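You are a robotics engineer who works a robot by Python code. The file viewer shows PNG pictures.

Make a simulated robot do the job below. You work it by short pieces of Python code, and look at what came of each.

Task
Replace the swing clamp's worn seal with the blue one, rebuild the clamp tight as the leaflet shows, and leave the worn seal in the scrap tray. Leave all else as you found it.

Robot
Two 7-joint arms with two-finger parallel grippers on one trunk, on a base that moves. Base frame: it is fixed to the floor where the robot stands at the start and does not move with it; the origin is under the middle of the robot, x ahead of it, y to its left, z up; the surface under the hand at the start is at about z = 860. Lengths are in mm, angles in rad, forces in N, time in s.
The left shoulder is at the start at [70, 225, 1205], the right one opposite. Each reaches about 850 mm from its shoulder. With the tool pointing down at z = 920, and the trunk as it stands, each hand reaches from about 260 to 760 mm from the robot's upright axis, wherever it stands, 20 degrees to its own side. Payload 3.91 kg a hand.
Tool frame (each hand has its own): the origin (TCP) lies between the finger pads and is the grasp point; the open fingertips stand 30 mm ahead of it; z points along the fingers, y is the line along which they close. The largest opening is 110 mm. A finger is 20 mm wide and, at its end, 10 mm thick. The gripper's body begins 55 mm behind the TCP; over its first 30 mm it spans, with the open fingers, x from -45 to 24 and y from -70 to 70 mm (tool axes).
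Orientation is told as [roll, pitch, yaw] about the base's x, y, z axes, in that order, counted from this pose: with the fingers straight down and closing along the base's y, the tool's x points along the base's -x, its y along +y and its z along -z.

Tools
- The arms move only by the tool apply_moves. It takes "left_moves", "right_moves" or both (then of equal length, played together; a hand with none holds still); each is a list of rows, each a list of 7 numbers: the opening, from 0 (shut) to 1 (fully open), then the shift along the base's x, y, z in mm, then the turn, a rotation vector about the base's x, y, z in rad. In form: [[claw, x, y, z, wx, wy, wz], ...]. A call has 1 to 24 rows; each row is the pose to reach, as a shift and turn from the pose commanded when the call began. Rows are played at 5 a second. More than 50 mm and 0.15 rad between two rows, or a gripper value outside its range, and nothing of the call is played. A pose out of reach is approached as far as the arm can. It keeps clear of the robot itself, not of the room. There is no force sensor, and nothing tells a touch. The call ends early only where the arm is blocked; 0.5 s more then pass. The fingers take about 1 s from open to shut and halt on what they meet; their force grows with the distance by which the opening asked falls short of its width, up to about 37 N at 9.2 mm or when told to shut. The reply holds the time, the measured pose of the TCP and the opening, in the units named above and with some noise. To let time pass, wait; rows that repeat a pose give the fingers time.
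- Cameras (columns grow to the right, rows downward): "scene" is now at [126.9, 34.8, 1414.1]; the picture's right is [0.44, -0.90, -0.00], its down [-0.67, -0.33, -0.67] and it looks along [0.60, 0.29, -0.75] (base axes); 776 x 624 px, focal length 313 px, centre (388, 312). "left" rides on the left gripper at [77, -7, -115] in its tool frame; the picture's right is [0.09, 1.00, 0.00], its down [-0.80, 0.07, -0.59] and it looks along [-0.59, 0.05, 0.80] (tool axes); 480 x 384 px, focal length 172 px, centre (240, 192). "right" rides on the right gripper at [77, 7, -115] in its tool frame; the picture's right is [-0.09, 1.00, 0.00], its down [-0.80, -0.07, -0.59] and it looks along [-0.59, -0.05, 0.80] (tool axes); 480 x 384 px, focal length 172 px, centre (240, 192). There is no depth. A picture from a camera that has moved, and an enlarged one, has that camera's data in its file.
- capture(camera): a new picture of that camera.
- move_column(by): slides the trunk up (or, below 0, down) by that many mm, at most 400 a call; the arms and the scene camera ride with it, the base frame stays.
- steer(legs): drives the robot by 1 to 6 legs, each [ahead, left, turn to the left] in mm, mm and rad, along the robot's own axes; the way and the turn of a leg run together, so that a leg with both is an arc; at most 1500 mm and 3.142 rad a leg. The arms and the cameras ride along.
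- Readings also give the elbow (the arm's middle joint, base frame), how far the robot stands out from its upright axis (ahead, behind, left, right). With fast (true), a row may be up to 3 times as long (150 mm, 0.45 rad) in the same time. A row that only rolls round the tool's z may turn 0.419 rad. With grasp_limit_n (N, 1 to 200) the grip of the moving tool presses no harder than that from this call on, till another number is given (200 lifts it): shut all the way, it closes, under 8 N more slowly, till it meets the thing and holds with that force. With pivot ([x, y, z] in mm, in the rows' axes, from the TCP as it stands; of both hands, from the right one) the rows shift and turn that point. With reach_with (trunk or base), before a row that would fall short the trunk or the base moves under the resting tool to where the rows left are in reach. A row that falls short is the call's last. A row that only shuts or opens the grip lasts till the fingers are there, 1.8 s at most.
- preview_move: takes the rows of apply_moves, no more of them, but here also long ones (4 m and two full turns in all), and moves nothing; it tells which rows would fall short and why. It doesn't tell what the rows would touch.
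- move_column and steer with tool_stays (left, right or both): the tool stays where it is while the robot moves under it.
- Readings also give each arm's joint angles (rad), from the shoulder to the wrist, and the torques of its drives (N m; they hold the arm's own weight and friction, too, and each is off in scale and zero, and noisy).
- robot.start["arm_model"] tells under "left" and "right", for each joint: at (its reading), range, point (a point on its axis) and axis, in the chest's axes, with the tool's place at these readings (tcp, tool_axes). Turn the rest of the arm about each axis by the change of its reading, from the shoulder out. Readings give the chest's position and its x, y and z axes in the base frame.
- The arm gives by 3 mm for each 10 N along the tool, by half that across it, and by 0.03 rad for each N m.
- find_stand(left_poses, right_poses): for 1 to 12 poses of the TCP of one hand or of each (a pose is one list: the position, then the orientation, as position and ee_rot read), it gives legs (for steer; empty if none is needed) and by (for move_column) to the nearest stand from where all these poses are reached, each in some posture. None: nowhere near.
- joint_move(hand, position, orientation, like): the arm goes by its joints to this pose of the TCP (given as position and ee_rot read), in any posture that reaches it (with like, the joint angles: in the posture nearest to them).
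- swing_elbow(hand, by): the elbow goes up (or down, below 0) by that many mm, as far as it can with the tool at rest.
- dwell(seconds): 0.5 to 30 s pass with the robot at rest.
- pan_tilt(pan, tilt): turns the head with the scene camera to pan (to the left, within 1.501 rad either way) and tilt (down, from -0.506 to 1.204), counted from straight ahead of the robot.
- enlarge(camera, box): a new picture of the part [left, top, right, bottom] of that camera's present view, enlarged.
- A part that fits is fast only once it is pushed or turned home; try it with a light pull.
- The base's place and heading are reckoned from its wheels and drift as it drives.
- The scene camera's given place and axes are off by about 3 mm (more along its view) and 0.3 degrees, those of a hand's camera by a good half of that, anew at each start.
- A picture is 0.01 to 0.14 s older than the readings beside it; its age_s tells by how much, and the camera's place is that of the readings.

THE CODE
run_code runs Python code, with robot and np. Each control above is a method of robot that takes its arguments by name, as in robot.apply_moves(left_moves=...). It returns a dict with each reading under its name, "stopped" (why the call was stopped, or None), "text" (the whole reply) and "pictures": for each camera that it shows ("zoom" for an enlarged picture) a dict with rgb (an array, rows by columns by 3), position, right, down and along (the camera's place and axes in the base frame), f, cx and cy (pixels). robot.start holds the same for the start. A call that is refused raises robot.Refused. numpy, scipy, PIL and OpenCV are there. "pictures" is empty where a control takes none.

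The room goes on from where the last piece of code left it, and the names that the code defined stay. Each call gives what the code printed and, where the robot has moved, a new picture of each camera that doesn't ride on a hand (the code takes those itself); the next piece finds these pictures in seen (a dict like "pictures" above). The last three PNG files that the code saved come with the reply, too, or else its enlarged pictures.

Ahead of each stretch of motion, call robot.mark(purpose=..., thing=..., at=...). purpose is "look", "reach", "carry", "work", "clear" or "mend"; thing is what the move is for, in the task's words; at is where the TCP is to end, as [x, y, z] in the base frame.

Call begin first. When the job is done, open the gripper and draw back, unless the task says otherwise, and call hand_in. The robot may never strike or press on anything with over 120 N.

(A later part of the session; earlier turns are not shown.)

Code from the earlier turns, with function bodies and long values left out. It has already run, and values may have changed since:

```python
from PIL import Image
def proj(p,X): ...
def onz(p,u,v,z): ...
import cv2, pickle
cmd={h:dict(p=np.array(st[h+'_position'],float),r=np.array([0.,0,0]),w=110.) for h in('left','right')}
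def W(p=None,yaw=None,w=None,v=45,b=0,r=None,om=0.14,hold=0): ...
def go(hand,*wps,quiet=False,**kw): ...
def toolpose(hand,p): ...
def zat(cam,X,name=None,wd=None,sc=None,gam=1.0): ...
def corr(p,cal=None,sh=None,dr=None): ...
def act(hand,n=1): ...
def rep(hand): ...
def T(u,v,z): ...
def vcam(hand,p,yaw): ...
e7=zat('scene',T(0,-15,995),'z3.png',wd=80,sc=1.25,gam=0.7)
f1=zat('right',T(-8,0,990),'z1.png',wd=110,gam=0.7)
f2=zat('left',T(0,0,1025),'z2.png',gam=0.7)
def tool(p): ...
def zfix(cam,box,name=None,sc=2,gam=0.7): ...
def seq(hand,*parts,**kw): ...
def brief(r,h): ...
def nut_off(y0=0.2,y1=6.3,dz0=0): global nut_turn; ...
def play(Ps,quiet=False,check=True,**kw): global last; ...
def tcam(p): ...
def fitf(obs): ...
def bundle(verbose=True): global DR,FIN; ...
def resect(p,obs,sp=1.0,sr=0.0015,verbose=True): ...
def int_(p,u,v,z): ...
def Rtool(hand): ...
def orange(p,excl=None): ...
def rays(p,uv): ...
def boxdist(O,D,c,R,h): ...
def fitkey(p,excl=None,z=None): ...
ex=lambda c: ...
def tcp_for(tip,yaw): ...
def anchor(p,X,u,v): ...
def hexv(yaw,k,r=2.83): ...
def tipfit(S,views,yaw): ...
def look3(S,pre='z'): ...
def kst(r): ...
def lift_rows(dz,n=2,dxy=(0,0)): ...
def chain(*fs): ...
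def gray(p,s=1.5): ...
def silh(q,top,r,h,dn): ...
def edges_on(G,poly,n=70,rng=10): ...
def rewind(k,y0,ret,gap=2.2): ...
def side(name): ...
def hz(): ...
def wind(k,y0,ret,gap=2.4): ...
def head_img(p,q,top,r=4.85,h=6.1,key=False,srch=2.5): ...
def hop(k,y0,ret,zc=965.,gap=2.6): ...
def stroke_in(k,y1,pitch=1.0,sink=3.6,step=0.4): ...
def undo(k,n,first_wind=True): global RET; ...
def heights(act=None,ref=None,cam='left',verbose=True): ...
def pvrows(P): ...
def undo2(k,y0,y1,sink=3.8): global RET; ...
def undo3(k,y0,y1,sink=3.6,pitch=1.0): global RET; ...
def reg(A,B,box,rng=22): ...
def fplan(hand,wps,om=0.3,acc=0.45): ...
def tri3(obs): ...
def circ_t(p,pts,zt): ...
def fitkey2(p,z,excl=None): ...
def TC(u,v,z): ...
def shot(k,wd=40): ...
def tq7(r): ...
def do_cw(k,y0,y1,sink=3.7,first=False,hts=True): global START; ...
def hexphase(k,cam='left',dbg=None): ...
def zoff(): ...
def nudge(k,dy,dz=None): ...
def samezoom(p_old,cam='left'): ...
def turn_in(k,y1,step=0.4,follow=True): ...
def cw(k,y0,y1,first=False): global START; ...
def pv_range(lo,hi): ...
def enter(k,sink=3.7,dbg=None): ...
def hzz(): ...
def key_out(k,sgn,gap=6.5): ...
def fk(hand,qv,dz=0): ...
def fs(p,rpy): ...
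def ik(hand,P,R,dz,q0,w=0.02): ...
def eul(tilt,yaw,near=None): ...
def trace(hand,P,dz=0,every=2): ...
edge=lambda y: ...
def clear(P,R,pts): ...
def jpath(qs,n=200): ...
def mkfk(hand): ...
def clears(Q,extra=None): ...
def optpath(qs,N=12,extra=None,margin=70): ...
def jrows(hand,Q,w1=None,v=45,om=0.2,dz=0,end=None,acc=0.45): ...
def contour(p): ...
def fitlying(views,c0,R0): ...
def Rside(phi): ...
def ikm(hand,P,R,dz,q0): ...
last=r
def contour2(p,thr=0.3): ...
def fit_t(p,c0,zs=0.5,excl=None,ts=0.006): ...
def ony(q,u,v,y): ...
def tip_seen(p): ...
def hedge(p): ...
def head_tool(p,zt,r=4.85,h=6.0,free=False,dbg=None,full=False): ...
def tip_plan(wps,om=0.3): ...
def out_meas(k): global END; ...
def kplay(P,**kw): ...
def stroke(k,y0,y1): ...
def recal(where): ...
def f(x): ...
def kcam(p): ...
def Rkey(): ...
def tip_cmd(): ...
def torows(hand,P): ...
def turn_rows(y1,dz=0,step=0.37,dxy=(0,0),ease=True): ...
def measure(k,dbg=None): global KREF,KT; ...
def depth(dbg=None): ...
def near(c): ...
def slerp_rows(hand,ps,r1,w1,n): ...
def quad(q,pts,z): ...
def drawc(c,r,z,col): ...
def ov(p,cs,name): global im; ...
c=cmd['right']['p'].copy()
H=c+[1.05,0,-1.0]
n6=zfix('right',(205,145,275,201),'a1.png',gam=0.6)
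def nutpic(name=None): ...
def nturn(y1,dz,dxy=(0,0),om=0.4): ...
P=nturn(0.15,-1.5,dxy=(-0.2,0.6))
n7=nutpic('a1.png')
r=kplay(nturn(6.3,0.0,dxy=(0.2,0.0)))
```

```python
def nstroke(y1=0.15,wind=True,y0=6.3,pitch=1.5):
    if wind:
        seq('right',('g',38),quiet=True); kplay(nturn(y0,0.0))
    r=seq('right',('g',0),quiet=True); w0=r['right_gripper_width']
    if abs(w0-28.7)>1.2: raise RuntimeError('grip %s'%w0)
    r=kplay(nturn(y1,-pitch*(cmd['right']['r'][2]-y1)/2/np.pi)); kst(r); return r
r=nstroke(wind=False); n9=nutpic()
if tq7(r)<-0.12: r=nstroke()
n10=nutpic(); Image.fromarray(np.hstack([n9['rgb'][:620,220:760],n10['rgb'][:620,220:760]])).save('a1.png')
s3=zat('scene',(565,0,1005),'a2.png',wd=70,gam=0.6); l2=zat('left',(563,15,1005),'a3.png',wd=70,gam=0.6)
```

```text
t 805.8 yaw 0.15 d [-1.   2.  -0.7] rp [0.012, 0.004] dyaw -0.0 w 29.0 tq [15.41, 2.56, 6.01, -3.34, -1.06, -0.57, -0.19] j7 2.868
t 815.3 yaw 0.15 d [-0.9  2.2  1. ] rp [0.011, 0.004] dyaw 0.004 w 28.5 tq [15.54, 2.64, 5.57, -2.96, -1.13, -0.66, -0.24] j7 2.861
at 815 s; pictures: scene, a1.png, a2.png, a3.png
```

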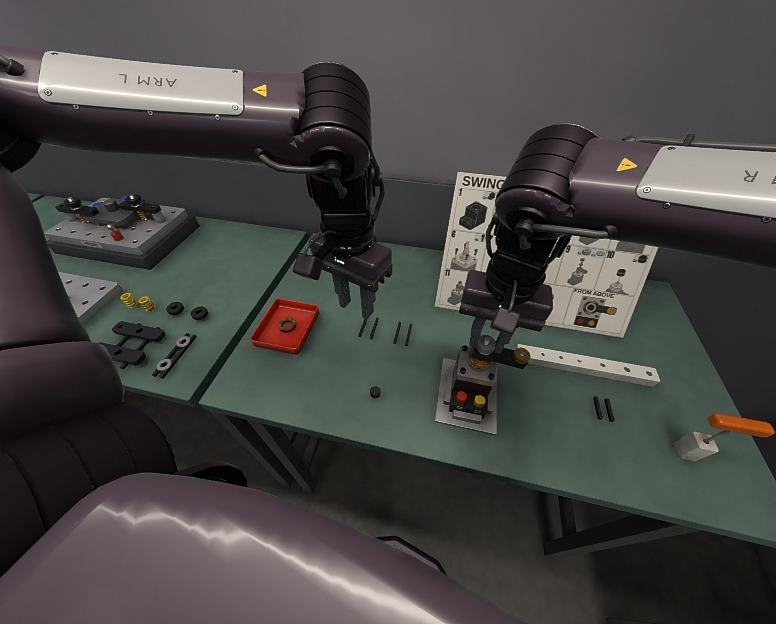

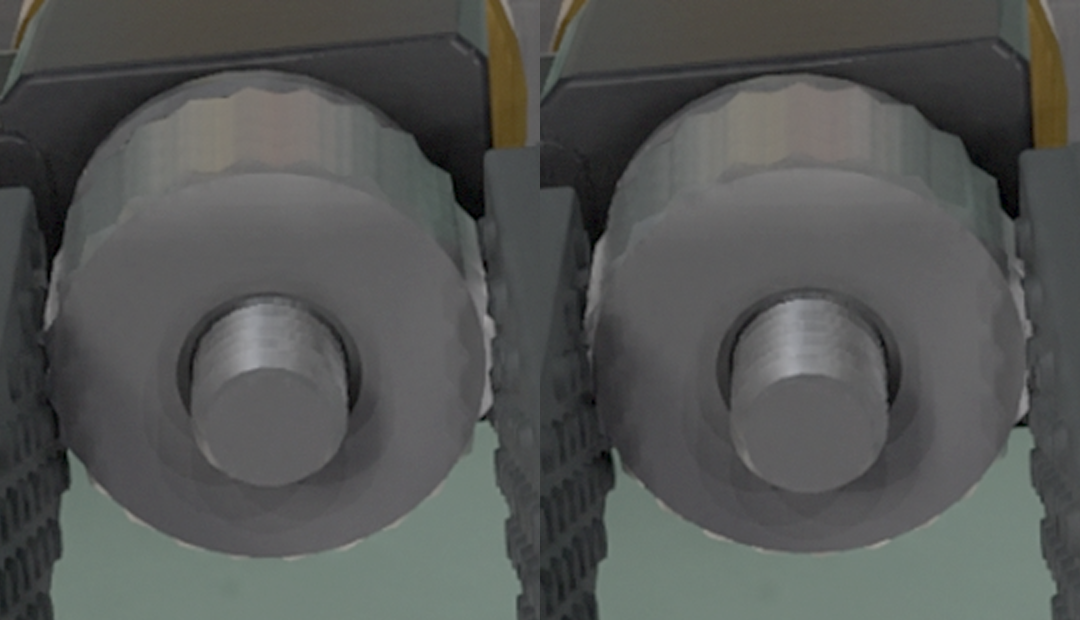

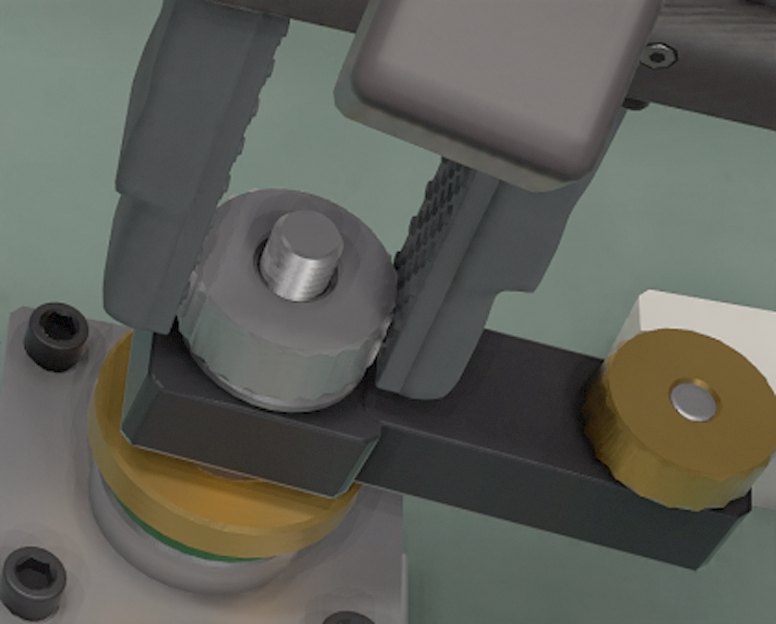

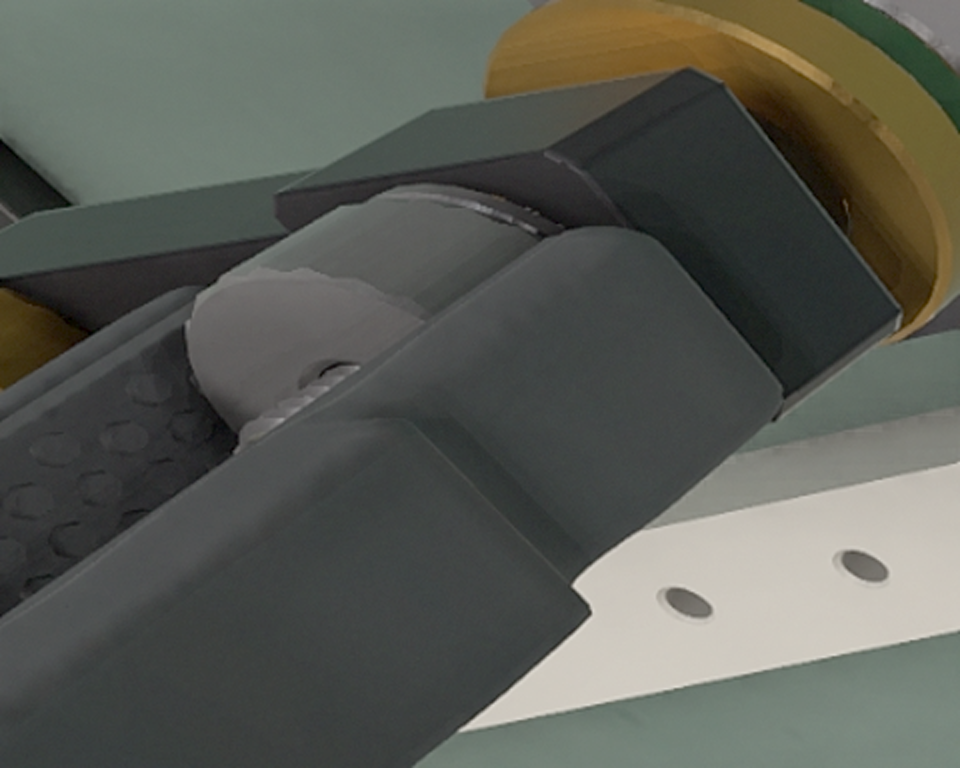

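```python
r=nstroke(); rep('right')
n11=nutpic(); Image.fromarray(np.hstack([n10['rgb'][:620,220:760],n11['rgb'][:620,220:760]])).save('a1.png')
s3=zat('scene',(565,0,1005),'a2.png',wd=70,gam=0.6); l2=zat('left',(563,15,1005),'a3.png',wd=70,gam=0.6)
```

```text
t 824.6 yaw 0.15 d [-1.6  1.8  0.9] rp [0.009, 0.003] dyaw 0.004 w 28.5 tq [16.03, 2.56, 5.49, -4.21, -0.97, -0.88, -0.09] j7 2.871
right cam-TCP [ 563.65   15.4  1030.14] minus cmd [-0.34  1.65 -0.75] rp [8.2 4. ] dyaw 2.4
at 825 s; pictures: scene, a1.png, a2.png, a3.png
```

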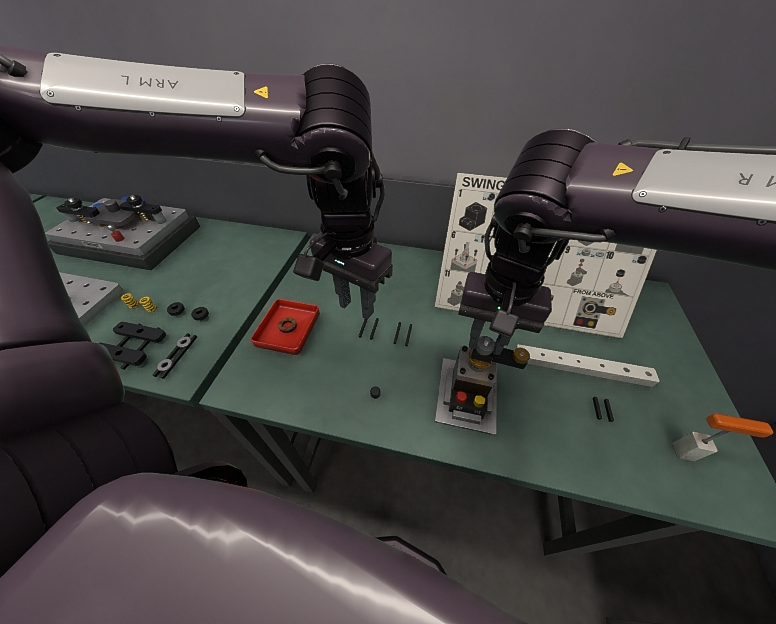

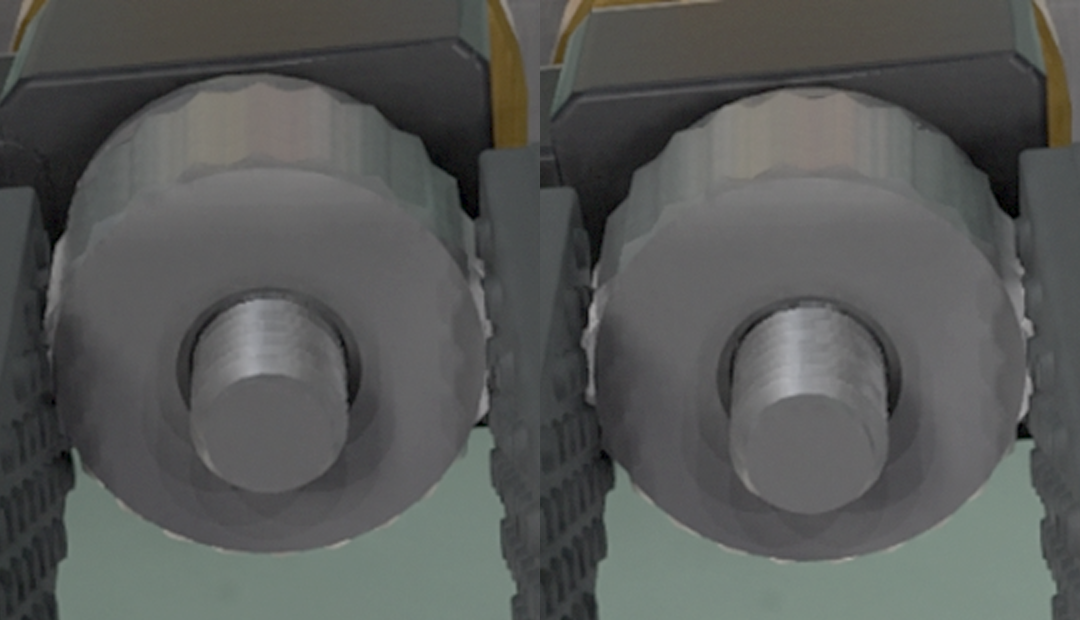

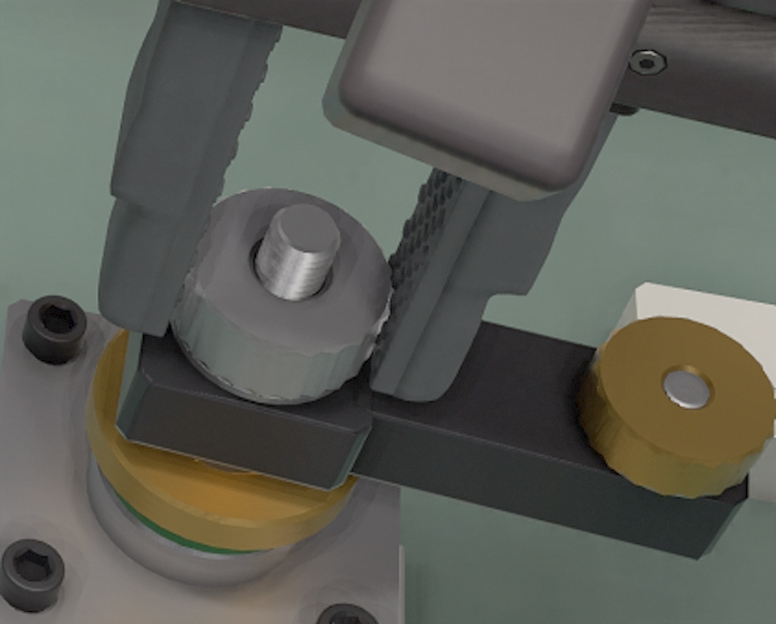

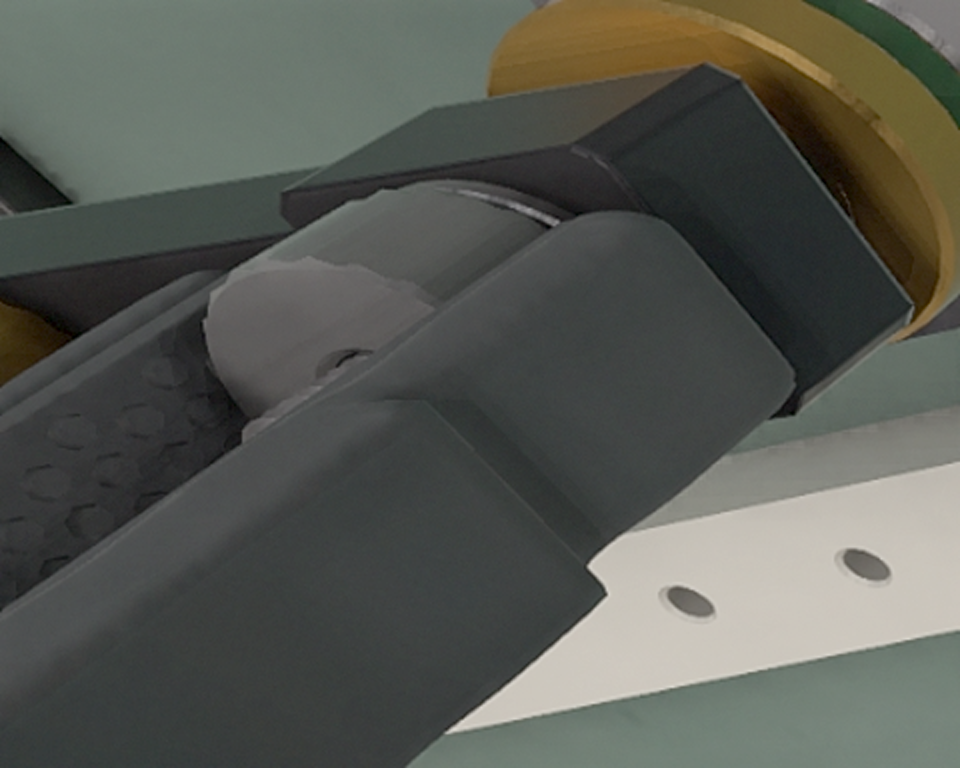

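```python
seq('right',('g',38),quiet=True); kplay(nturn(3.7,0.4)); kst(last)
sa=zat('scene',(565,0,1005),None,wd=70,gam=0.6)
r=seq('right',('g',0),quiet=True); print(r['right_gripper_width'])
r=kplay(nturn(2.7,-0.2,om=0.3)); kst(r)
n12=nutpic('a1.png'); s3=zat('scene',(565,0,1005),'a2.png',wd=70,gam=0.6); l2=zat('left',(563,15,1005),'a3.png',wd=70,gam=0.6)
```

```text
t 827.8 yaw 3.7 d [-1.4  1.8 -0.4] rp [0.003, -0.006] dyaw 0.001 w 38.5 tq [14.76, 3.44, 4.1, -5.17, -0.14, -0.15, -0.18] j7 -0.386
28.8
t 830.2 yaw 2.7 d [-1.5  1.1 -0.9] rp [-0.01, -0.005] dyaw 0.009 w 28.8 tq [15.69, 3.68, 5.14, -5.03, -0.91, -0.12, 0.0] j7 0.456
at 830 s; pictures: scene, a1.png, a2.png, a3.png
```

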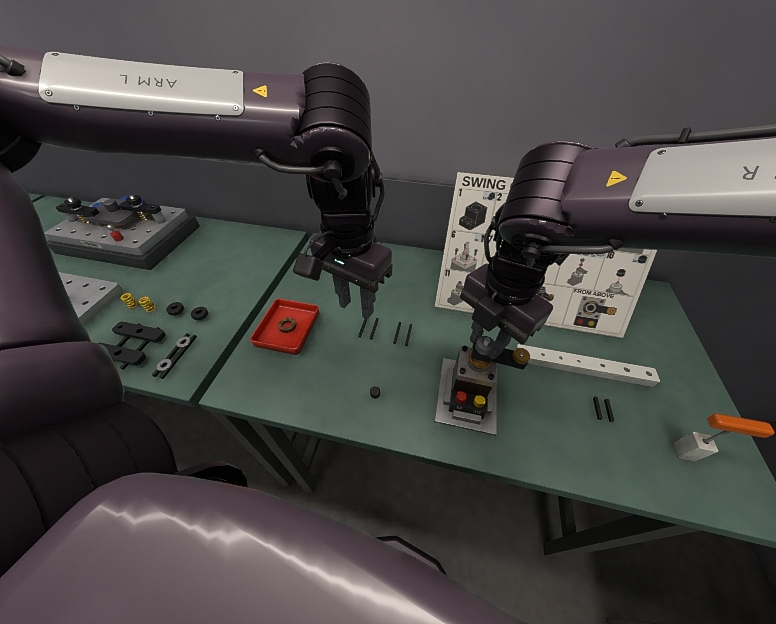

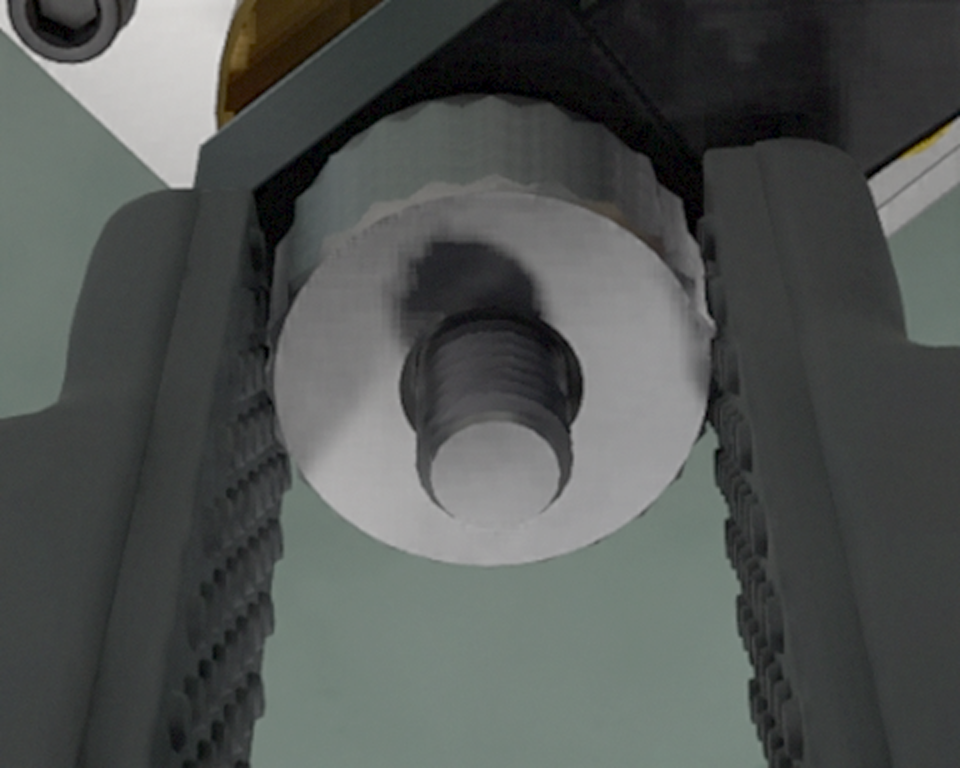

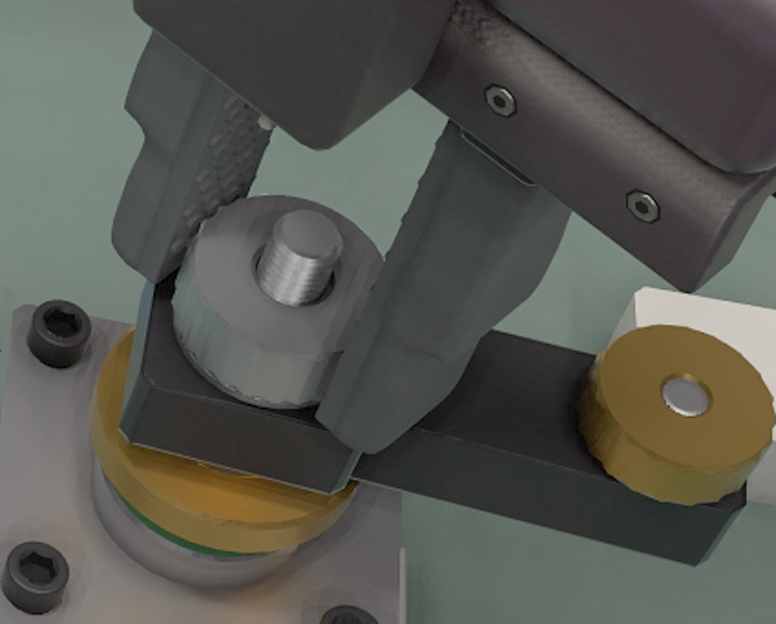

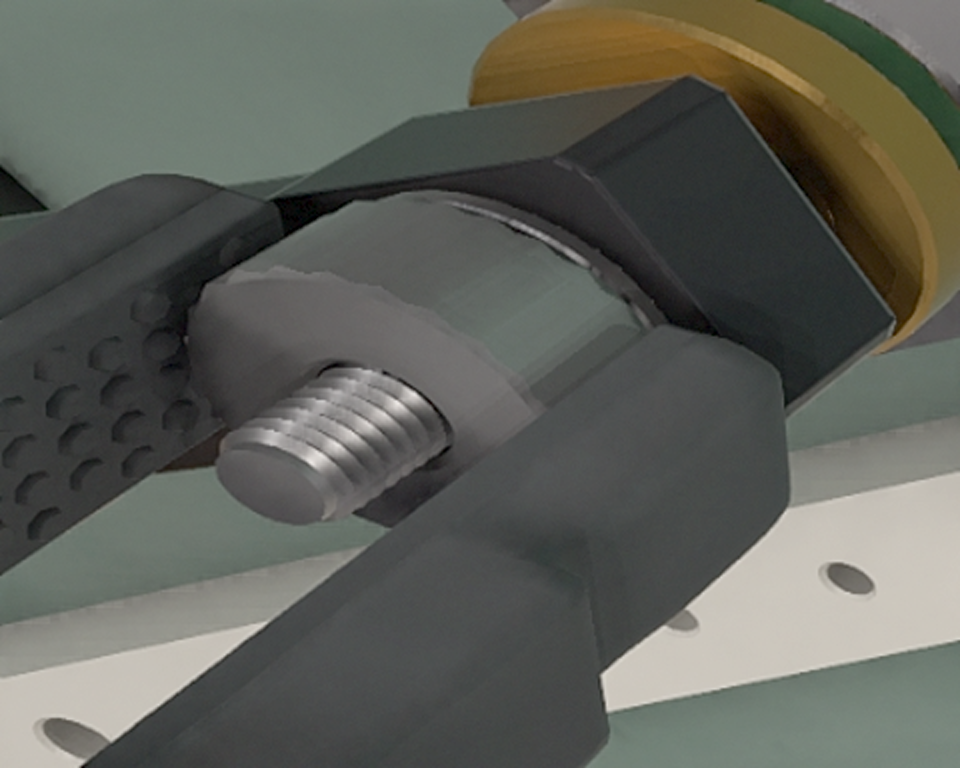

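```python
r=kplay(nturn(1.9,-0.1,om=0.3)); kst(r)
n13=nutpic('a1.png'); s4=zat('scene',(565,0,1005),'a2.png',wd=70,gam=0.6)
```

```text
t 831.7 yaw 1.9 d [-1.6  0.4  0.1] rp [-0.006, -0.005] dyaw 0.0 w 28.4 tq [15.77, 1.53, 7.78, -4.63, 0.63, -0.03, -0.21] j7 1.189
at 832 s; pictures: scene, a1.png, a2.png
```

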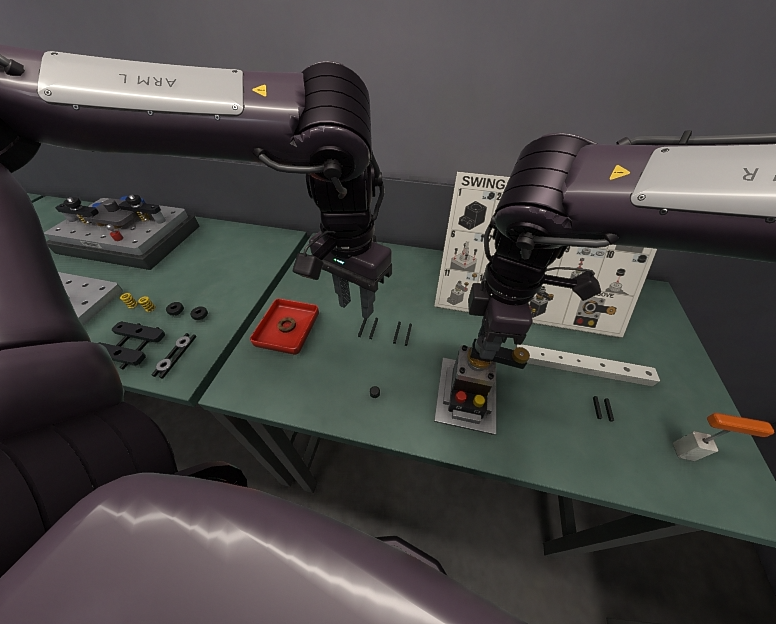

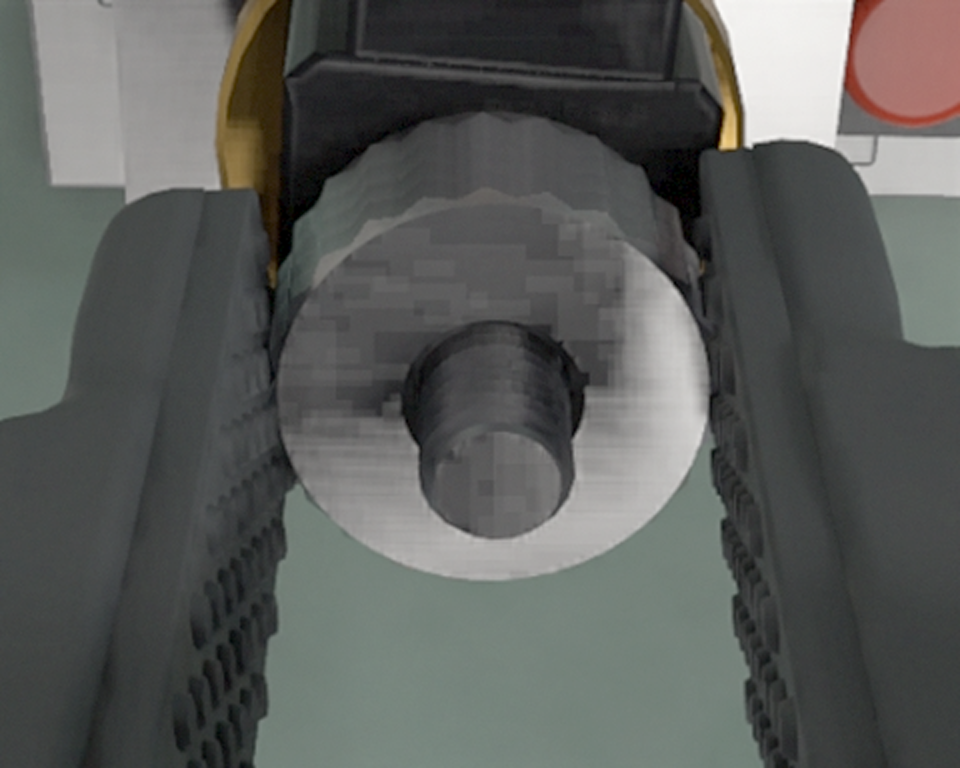

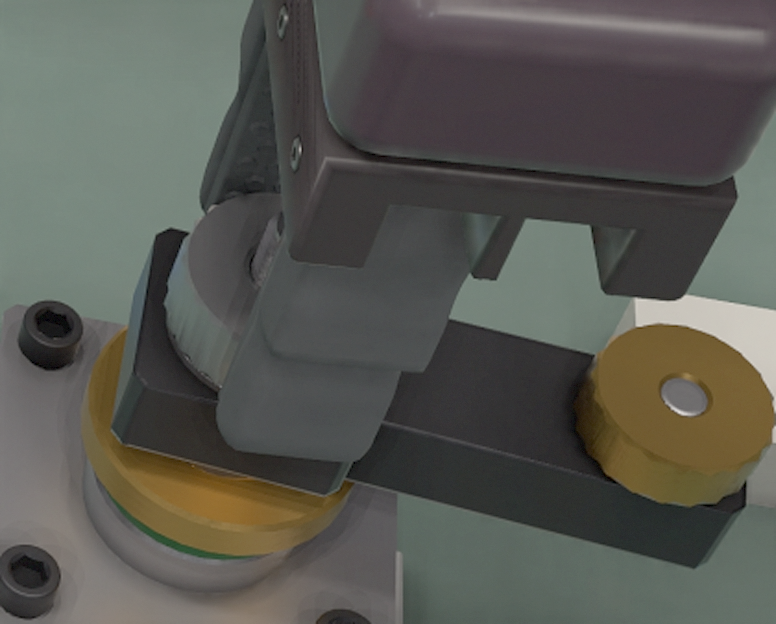

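```python
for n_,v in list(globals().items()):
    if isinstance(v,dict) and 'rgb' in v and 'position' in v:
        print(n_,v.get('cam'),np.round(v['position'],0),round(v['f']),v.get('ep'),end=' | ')
print()
import os,glob
print(os.getcwd(),len(glob.glob('*.png')),sorted(glob.glob('*.png'))[:60])
```

```text
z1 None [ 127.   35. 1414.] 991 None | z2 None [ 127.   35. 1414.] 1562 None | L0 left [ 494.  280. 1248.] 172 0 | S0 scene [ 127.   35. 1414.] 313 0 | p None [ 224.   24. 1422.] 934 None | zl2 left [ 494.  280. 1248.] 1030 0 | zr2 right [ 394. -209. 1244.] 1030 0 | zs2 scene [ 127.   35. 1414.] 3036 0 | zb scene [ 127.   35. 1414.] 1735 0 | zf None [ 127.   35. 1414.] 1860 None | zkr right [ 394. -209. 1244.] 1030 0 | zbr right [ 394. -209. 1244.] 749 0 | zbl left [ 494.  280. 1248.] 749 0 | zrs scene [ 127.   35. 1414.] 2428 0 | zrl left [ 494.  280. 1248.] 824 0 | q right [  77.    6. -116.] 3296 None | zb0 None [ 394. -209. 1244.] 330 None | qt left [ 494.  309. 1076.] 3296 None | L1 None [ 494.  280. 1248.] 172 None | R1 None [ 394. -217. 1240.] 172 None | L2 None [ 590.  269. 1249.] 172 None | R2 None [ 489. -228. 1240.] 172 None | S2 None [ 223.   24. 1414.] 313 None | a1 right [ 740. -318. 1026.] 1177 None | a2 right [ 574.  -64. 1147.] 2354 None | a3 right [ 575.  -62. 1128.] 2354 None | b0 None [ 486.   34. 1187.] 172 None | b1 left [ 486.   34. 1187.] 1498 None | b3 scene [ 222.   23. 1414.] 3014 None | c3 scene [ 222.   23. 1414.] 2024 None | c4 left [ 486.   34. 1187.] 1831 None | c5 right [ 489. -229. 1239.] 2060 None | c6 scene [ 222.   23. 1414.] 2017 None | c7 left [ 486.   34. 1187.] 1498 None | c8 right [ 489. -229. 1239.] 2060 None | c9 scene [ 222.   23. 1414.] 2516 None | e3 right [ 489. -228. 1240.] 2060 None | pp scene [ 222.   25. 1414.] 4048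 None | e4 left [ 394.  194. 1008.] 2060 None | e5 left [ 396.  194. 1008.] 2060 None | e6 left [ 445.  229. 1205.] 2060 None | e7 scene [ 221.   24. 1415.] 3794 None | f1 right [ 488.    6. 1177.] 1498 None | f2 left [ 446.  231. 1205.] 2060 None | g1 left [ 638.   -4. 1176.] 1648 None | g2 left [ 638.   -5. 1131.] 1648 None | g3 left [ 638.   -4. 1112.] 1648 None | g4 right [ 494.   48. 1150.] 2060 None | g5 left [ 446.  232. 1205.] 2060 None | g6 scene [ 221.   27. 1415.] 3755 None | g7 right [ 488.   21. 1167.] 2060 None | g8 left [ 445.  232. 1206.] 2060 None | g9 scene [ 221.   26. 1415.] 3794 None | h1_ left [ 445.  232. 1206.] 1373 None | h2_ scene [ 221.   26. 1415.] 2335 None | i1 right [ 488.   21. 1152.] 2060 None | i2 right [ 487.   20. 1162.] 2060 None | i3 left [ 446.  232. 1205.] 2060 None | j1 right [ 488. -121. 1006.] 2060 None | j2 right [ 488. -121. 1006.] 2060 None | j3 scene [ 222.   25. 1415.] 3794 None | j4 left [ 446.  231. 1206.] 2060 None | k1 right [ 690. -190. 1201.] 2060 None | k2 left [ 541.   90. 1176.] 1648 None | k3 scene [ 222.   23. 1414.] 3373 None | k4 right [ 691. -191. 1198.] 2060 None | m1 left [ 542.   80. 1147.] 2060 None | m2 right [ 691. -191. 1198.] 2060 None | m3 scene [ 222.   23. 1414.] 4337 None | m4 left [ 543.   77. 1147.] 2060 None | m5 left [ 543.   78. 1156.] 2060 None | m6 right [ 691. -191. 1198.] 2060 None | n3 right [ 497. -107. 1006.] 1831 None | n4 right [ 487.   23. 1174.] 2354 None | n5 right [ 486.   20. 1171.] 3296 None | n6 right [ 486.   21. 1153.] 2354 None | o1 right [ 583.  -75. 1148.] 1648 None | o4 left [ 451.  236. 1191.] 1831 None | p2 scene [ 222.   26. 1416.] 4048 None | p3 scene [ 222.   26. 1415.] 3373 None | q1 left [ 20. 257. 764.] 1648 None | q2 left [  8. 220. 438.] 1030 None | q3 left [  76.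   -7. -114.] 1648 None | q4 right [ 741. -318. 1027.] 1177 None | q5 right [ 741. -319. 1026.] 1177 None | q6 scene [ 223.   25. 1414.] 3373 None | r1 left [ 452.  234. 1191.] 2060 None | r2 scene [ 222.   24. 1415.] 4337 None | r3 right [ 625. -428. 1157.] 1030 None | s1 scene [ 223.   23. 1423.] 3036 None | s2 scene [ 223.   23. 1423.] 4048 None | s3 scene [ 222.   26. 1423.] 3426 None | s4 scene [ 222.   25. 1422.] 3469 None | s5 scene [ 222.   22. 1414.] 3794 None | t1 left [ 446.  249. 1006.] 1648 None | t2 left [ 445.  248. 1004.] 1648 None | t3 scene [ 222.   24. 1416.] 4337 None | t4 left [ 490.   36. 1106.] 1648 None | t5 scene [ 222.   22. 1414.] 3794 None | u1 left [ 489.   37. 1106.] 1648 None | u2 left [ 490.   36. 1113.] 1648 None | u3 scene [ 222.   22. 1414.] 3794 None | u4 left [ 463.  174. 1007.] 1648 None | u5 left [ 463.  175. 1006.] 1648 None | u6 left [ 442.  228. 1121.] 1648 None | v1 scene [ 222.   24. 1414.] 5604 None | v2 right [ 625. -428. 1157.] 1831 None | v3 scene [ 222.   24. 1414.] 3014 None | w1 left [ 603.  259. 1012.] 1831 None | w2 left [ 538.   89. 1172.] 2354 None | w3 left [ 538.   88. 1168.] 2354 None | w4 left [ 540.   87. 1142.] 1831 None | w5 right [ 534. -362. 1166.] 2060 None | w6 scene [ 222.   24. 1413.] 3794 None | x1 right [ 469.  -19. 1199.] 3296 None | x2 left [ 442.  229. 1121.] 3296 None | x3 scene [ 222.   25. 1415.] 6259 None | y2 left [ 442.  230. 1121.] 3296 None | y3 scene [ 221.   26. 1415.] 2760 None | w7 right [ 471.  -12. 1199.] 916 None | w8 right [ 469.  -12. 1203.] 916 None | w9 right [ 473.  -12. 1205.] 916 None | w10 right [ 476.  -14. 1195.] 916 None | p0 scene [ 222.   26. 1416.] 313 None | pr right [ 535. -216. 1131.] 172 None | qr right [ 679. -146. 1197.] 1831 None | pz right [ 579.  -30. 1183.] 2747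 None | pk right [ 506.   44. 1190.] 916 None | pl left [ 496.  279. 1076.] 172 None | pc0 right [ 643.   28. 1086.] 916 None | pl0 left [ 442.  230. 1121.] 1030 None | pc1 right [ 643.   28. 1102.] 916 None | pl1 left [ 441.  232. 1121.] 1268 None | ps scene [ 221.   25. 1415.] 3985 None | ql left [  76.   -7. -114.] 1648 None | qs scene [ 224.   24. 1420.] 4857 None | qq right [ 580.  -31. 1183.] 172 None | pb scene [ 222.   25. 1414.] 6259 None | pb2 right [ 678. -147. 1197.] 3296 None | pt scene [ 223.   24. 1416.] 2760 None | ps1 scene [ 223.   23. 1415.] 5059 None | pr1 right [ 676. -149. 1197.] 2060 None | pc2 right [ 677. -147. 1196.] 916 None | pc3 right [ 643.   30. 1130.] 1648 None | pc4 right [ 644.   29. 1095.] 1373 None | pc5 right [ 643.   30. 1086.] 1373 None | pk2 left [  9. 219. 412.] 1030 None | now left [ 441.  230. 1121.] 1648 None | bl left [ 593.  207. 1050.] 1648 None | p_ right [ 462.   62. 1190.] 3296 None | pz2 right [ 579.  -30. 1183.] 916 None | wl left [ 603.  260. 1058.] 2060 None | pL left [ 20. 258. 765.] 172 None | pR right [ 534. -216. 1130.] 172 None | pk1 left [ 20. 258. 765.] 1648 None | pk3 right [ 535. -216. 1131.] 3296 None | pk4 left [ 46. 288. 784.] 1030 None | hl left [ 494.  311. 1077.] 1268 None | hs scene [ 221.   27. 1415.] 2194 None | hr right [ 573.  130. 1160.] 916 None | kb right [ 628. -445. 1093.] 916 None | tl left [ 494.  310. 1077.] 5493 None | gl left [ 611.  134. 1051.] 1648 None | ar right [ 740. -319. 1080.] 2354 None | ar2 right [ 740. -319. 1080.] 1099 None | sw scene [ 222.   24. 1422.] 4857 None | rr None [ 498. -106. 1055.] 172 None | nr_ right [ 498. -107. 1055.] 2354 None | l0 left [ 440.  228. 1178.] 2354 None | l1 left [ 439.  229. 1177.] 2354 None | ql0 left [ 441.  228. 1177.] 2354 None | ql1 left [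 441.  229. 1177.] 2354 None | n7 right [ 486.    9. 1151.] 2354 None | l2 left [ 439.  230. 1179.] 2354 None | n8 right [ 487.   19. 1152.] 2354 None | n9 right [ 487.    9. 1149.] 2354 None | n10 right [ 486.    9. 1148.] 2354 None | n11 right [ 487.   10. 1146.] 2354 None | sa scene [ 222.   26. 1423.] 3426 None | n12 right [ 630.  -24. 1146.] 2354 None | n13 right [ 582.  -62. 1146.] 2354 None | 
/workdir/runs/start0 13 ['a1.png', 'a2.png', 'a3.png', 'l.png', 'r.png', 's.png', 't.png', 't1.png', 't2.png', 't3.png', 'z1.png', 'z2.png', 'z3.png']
at 832 s; pictures: none, as the robot has not moved
```

```python
Image.fromarray(f1['rgb']).save('a1.png'); Image.fromarray(e7['rgb']).save('a2.png'); Image.fromarray(f2['rgb']).save('a3.png')
```

```text
at 832 s; pictures: a1.png, a2.png, a3.png
```

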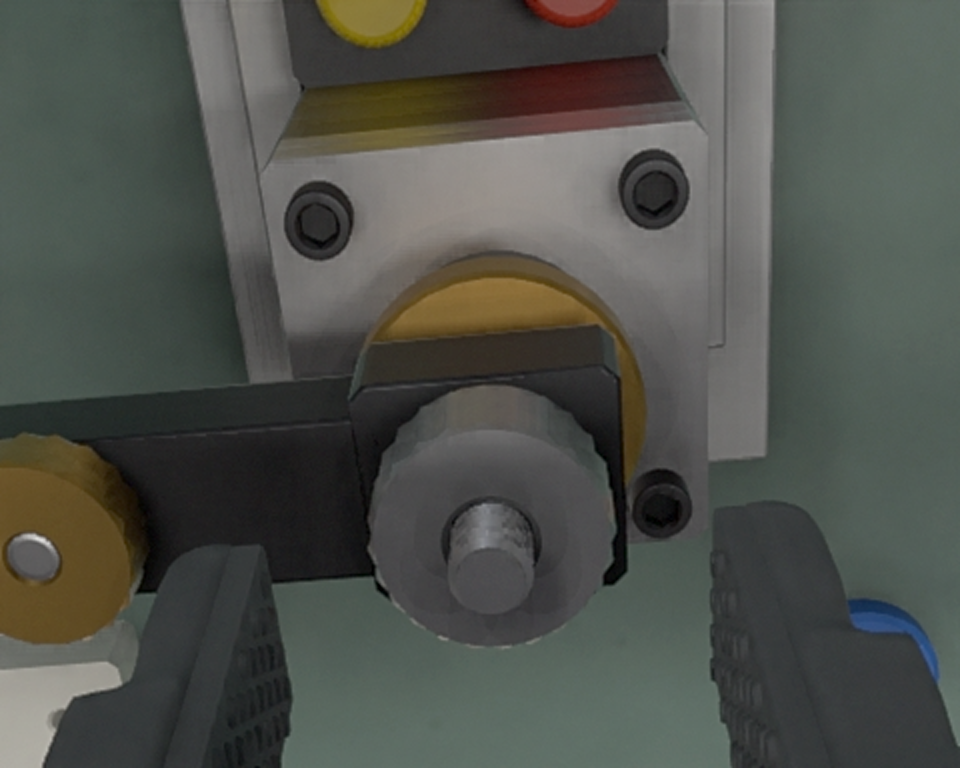

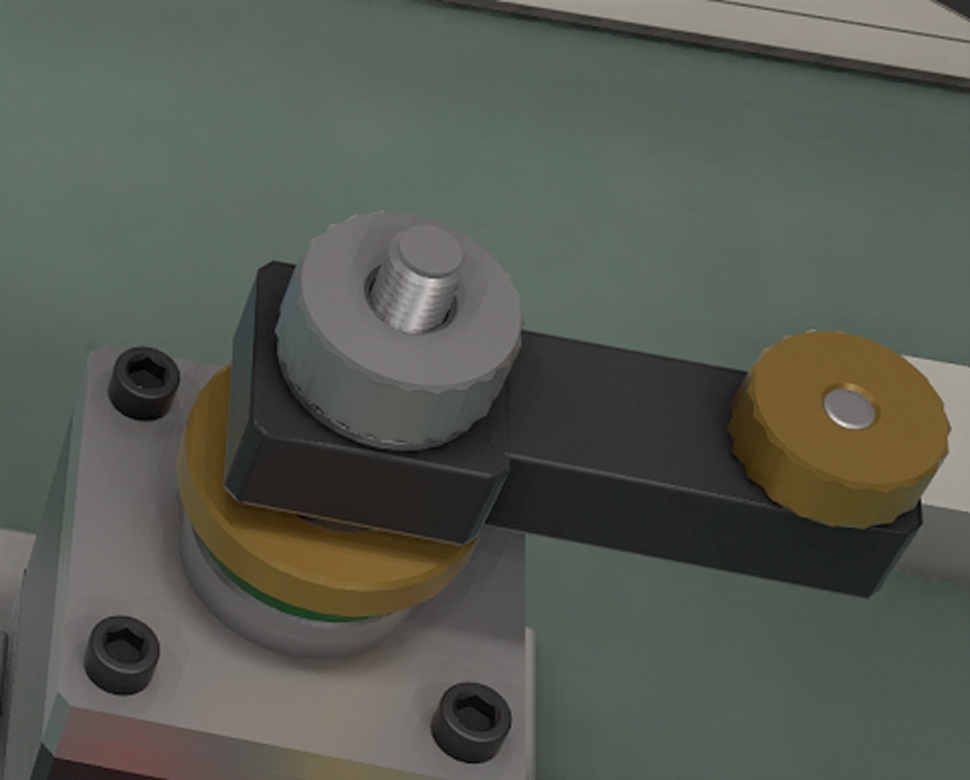

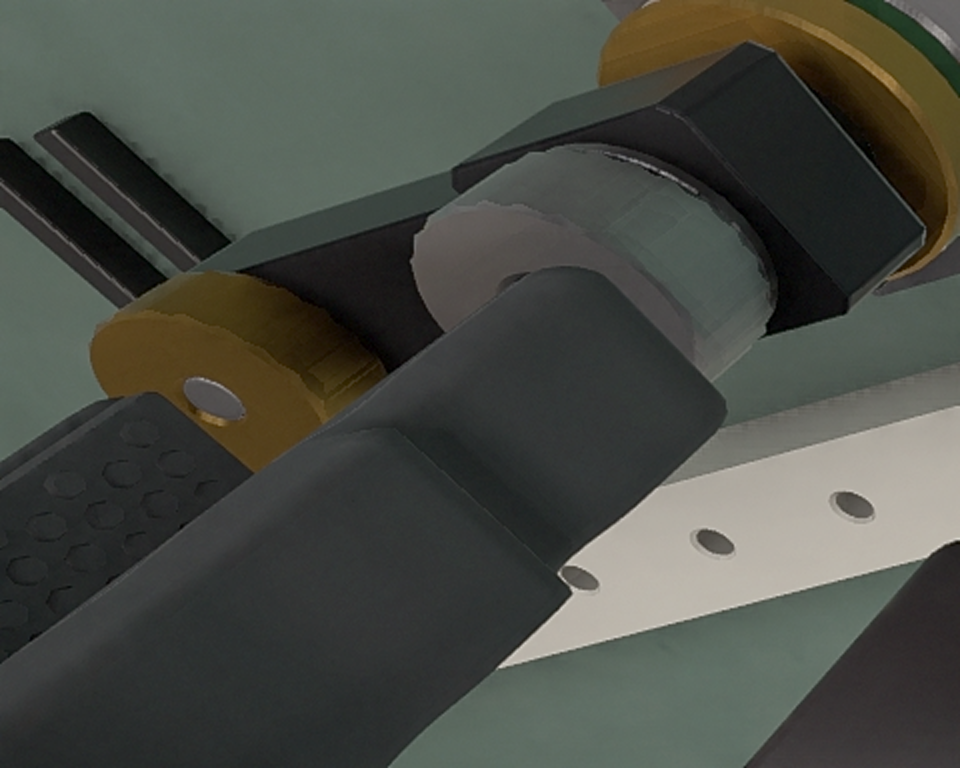

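```python
def crop(p,c,half,S=4):
    u,v=int(c[0]),int(c[1]); im=p['rgb'][v-half:v+half,u-half:u+half]; return cv2.resize(np.clip(im.astype(float)*1.35,0,255).astype(np.uint8),None,fx=S,fy=S,interpolation=cv2.INTER_CUBIC)
A=crop(e7,(415,285),70,5); B=crop(s3,(297,262),70,5); Image.fromarray(np.hstack([A,B])).save('a1.png')
A=crop(f1,(490,555),70,5); B=cv2.resize(crop(n13,(494,430),125,3),(700,700)); Image.fromarray(np.hstack([A,B])).save('a2.png')
```

```text
at 832 s; pictures: a1.png, a2.png
```

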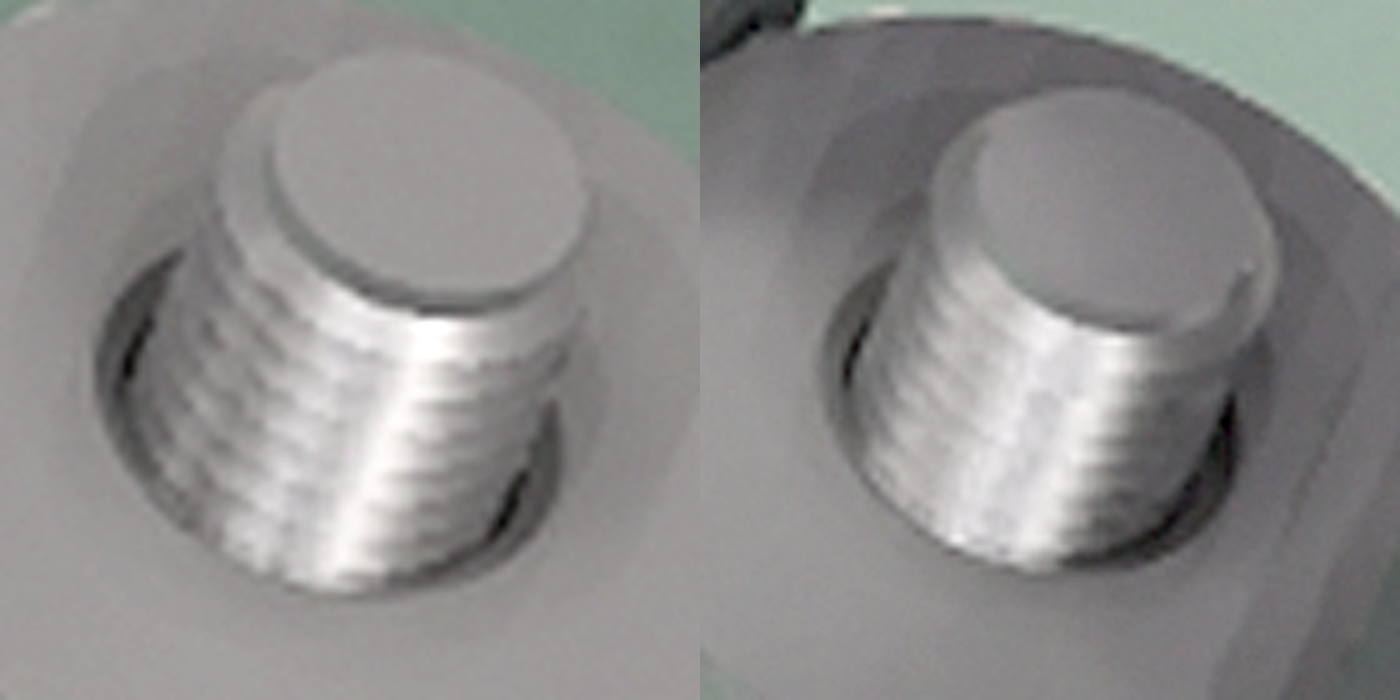

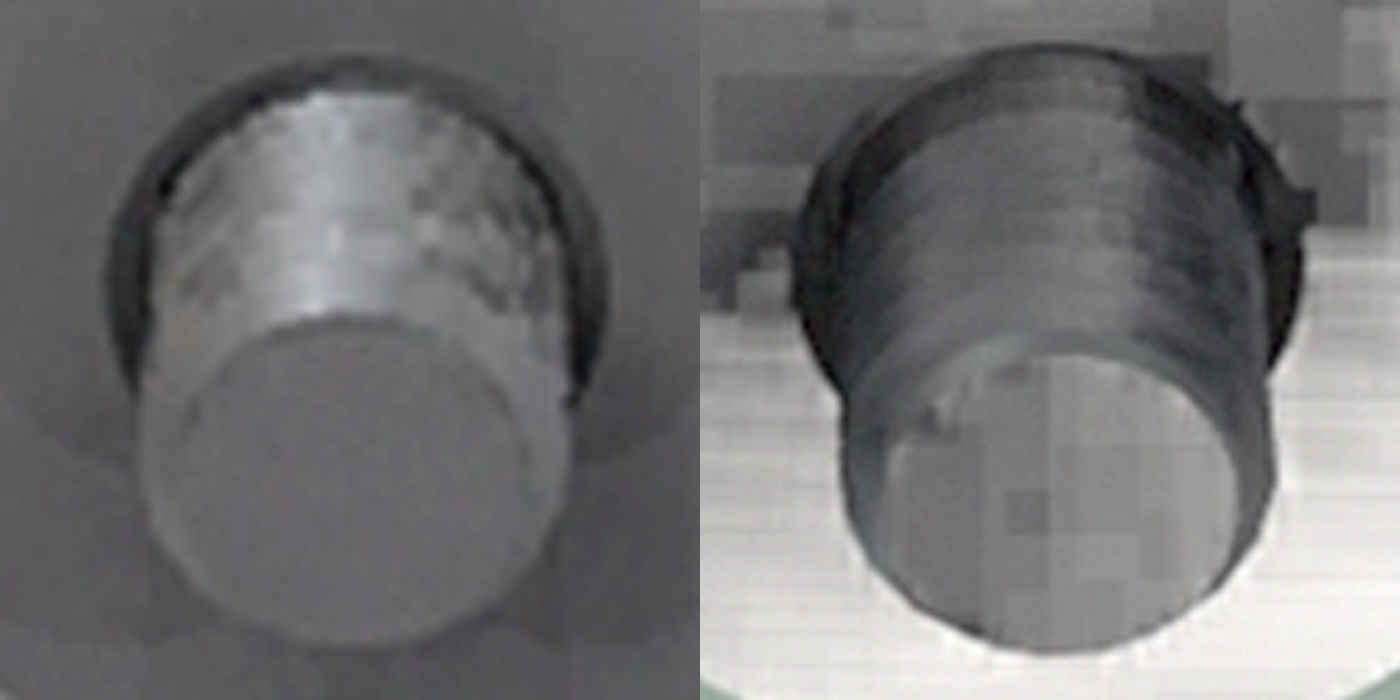

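```python
def protr(p,near,far,zt):
    p=dict(p,cam='right'); q=tcam(p); cx=onz(q,*near,zt)[0]-6.06
    zs=np.arange(zt-14,zt,0.02); e=[abs(onz(q,*far,z)[0]+4.15-cx) for z in zs]; return round(zt-zs[np.argmin(e)],2),round(cx,2)
print('as found',protr(f1,(490,496),(491,614.6),toolpose('right',f1)[0][2]-1012.7))
print('now 4.2 turns',protr(n13,(495,320.4),(497,538.9),1031.2-1012.7))
print('4.08 turns',protr(n12,(491,307),(495,527),1030.5-1012.7))
print('3.92 turns',protr(n11,(489,296),(489,513),1031-1013))
print('2.94',protr(n10,(488,287),(489,492),1033-1014.3),'1.96',protr(n9,(489,291),(489,486),1034.3-1015.8),'0.98',protr(n7,(489,293),(489,472),1036-1017.3),'0',protr(n6,(488,292),(488,461),1037.6-1018.7))
for nm,p_,hole,flat in (('as found',e7,(410.8,296.5),(430.6,250.5)),('4.08',s3,(293.2,271.5),(309.2,233.6))):
    qs=corr(p_,sh=np.zeros(6)); c_=onz(qs,*hole,1012.7); zs=np.arange(1015,1027,0.02); e=[np.linalg.norm(proj(qs,np.r_[c_[:2],z])-flat) for z in zs]; print(nm,round(zs[np.argmin(e)]-1012.7,2),round(min(e),1))
```

```text
as found (np.float64(10.08), np.float64(-2.07))
now 4.2 turns (np.float64(9.96), np.float64(-2.18))
4.08 turns (np.float64(9.94), np.float64(-0.82))
3.92 turns (np.float64(9.54), np.float64(-0.13))
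2.94 (np.float64(8.22), np.float64(0.15)) 1.96 (np.float64(7.04), np.float64(-0.04)) 0.98 (np.float64(5.16), np.float64(-0.29)) 0 (np.float64(3.98), np.float64(-0.32))
as found 9.98 1.8
4.08 9.32 0.9
at 832 s; pictures: none, as the robot has not moved
```

```python
r=kplay(nturn(1.77,0.0,om=0.14)); kst(r)
n14=nutpic(); print(protr(n14,(495,320.4),(497,538.9),18.5))
Image.fromarray(np.vstack([np.clip(n13['rgb'][60:420,200:780]*1.4,0,255),np.clip(n14['rgb'][60:420,200:780]*1.4,0,255)]).astype(np.uint8)).resize((870,1080),Image.BICUBIC).save('a1.png')
```

```text
t 832.4 yaw 1.77 d [-2.3  3.3  0.8] rp [-0.004, 0.002] dyaw 0.019 w 28.4 tq [15.95, 2.54, 7.54, -4.67, 0.07, -0.33, 0.2] j7 1.288
(np.float64(9.96), np.float64(-2.18))
at 832 s; pictures: scene, a1.png
```

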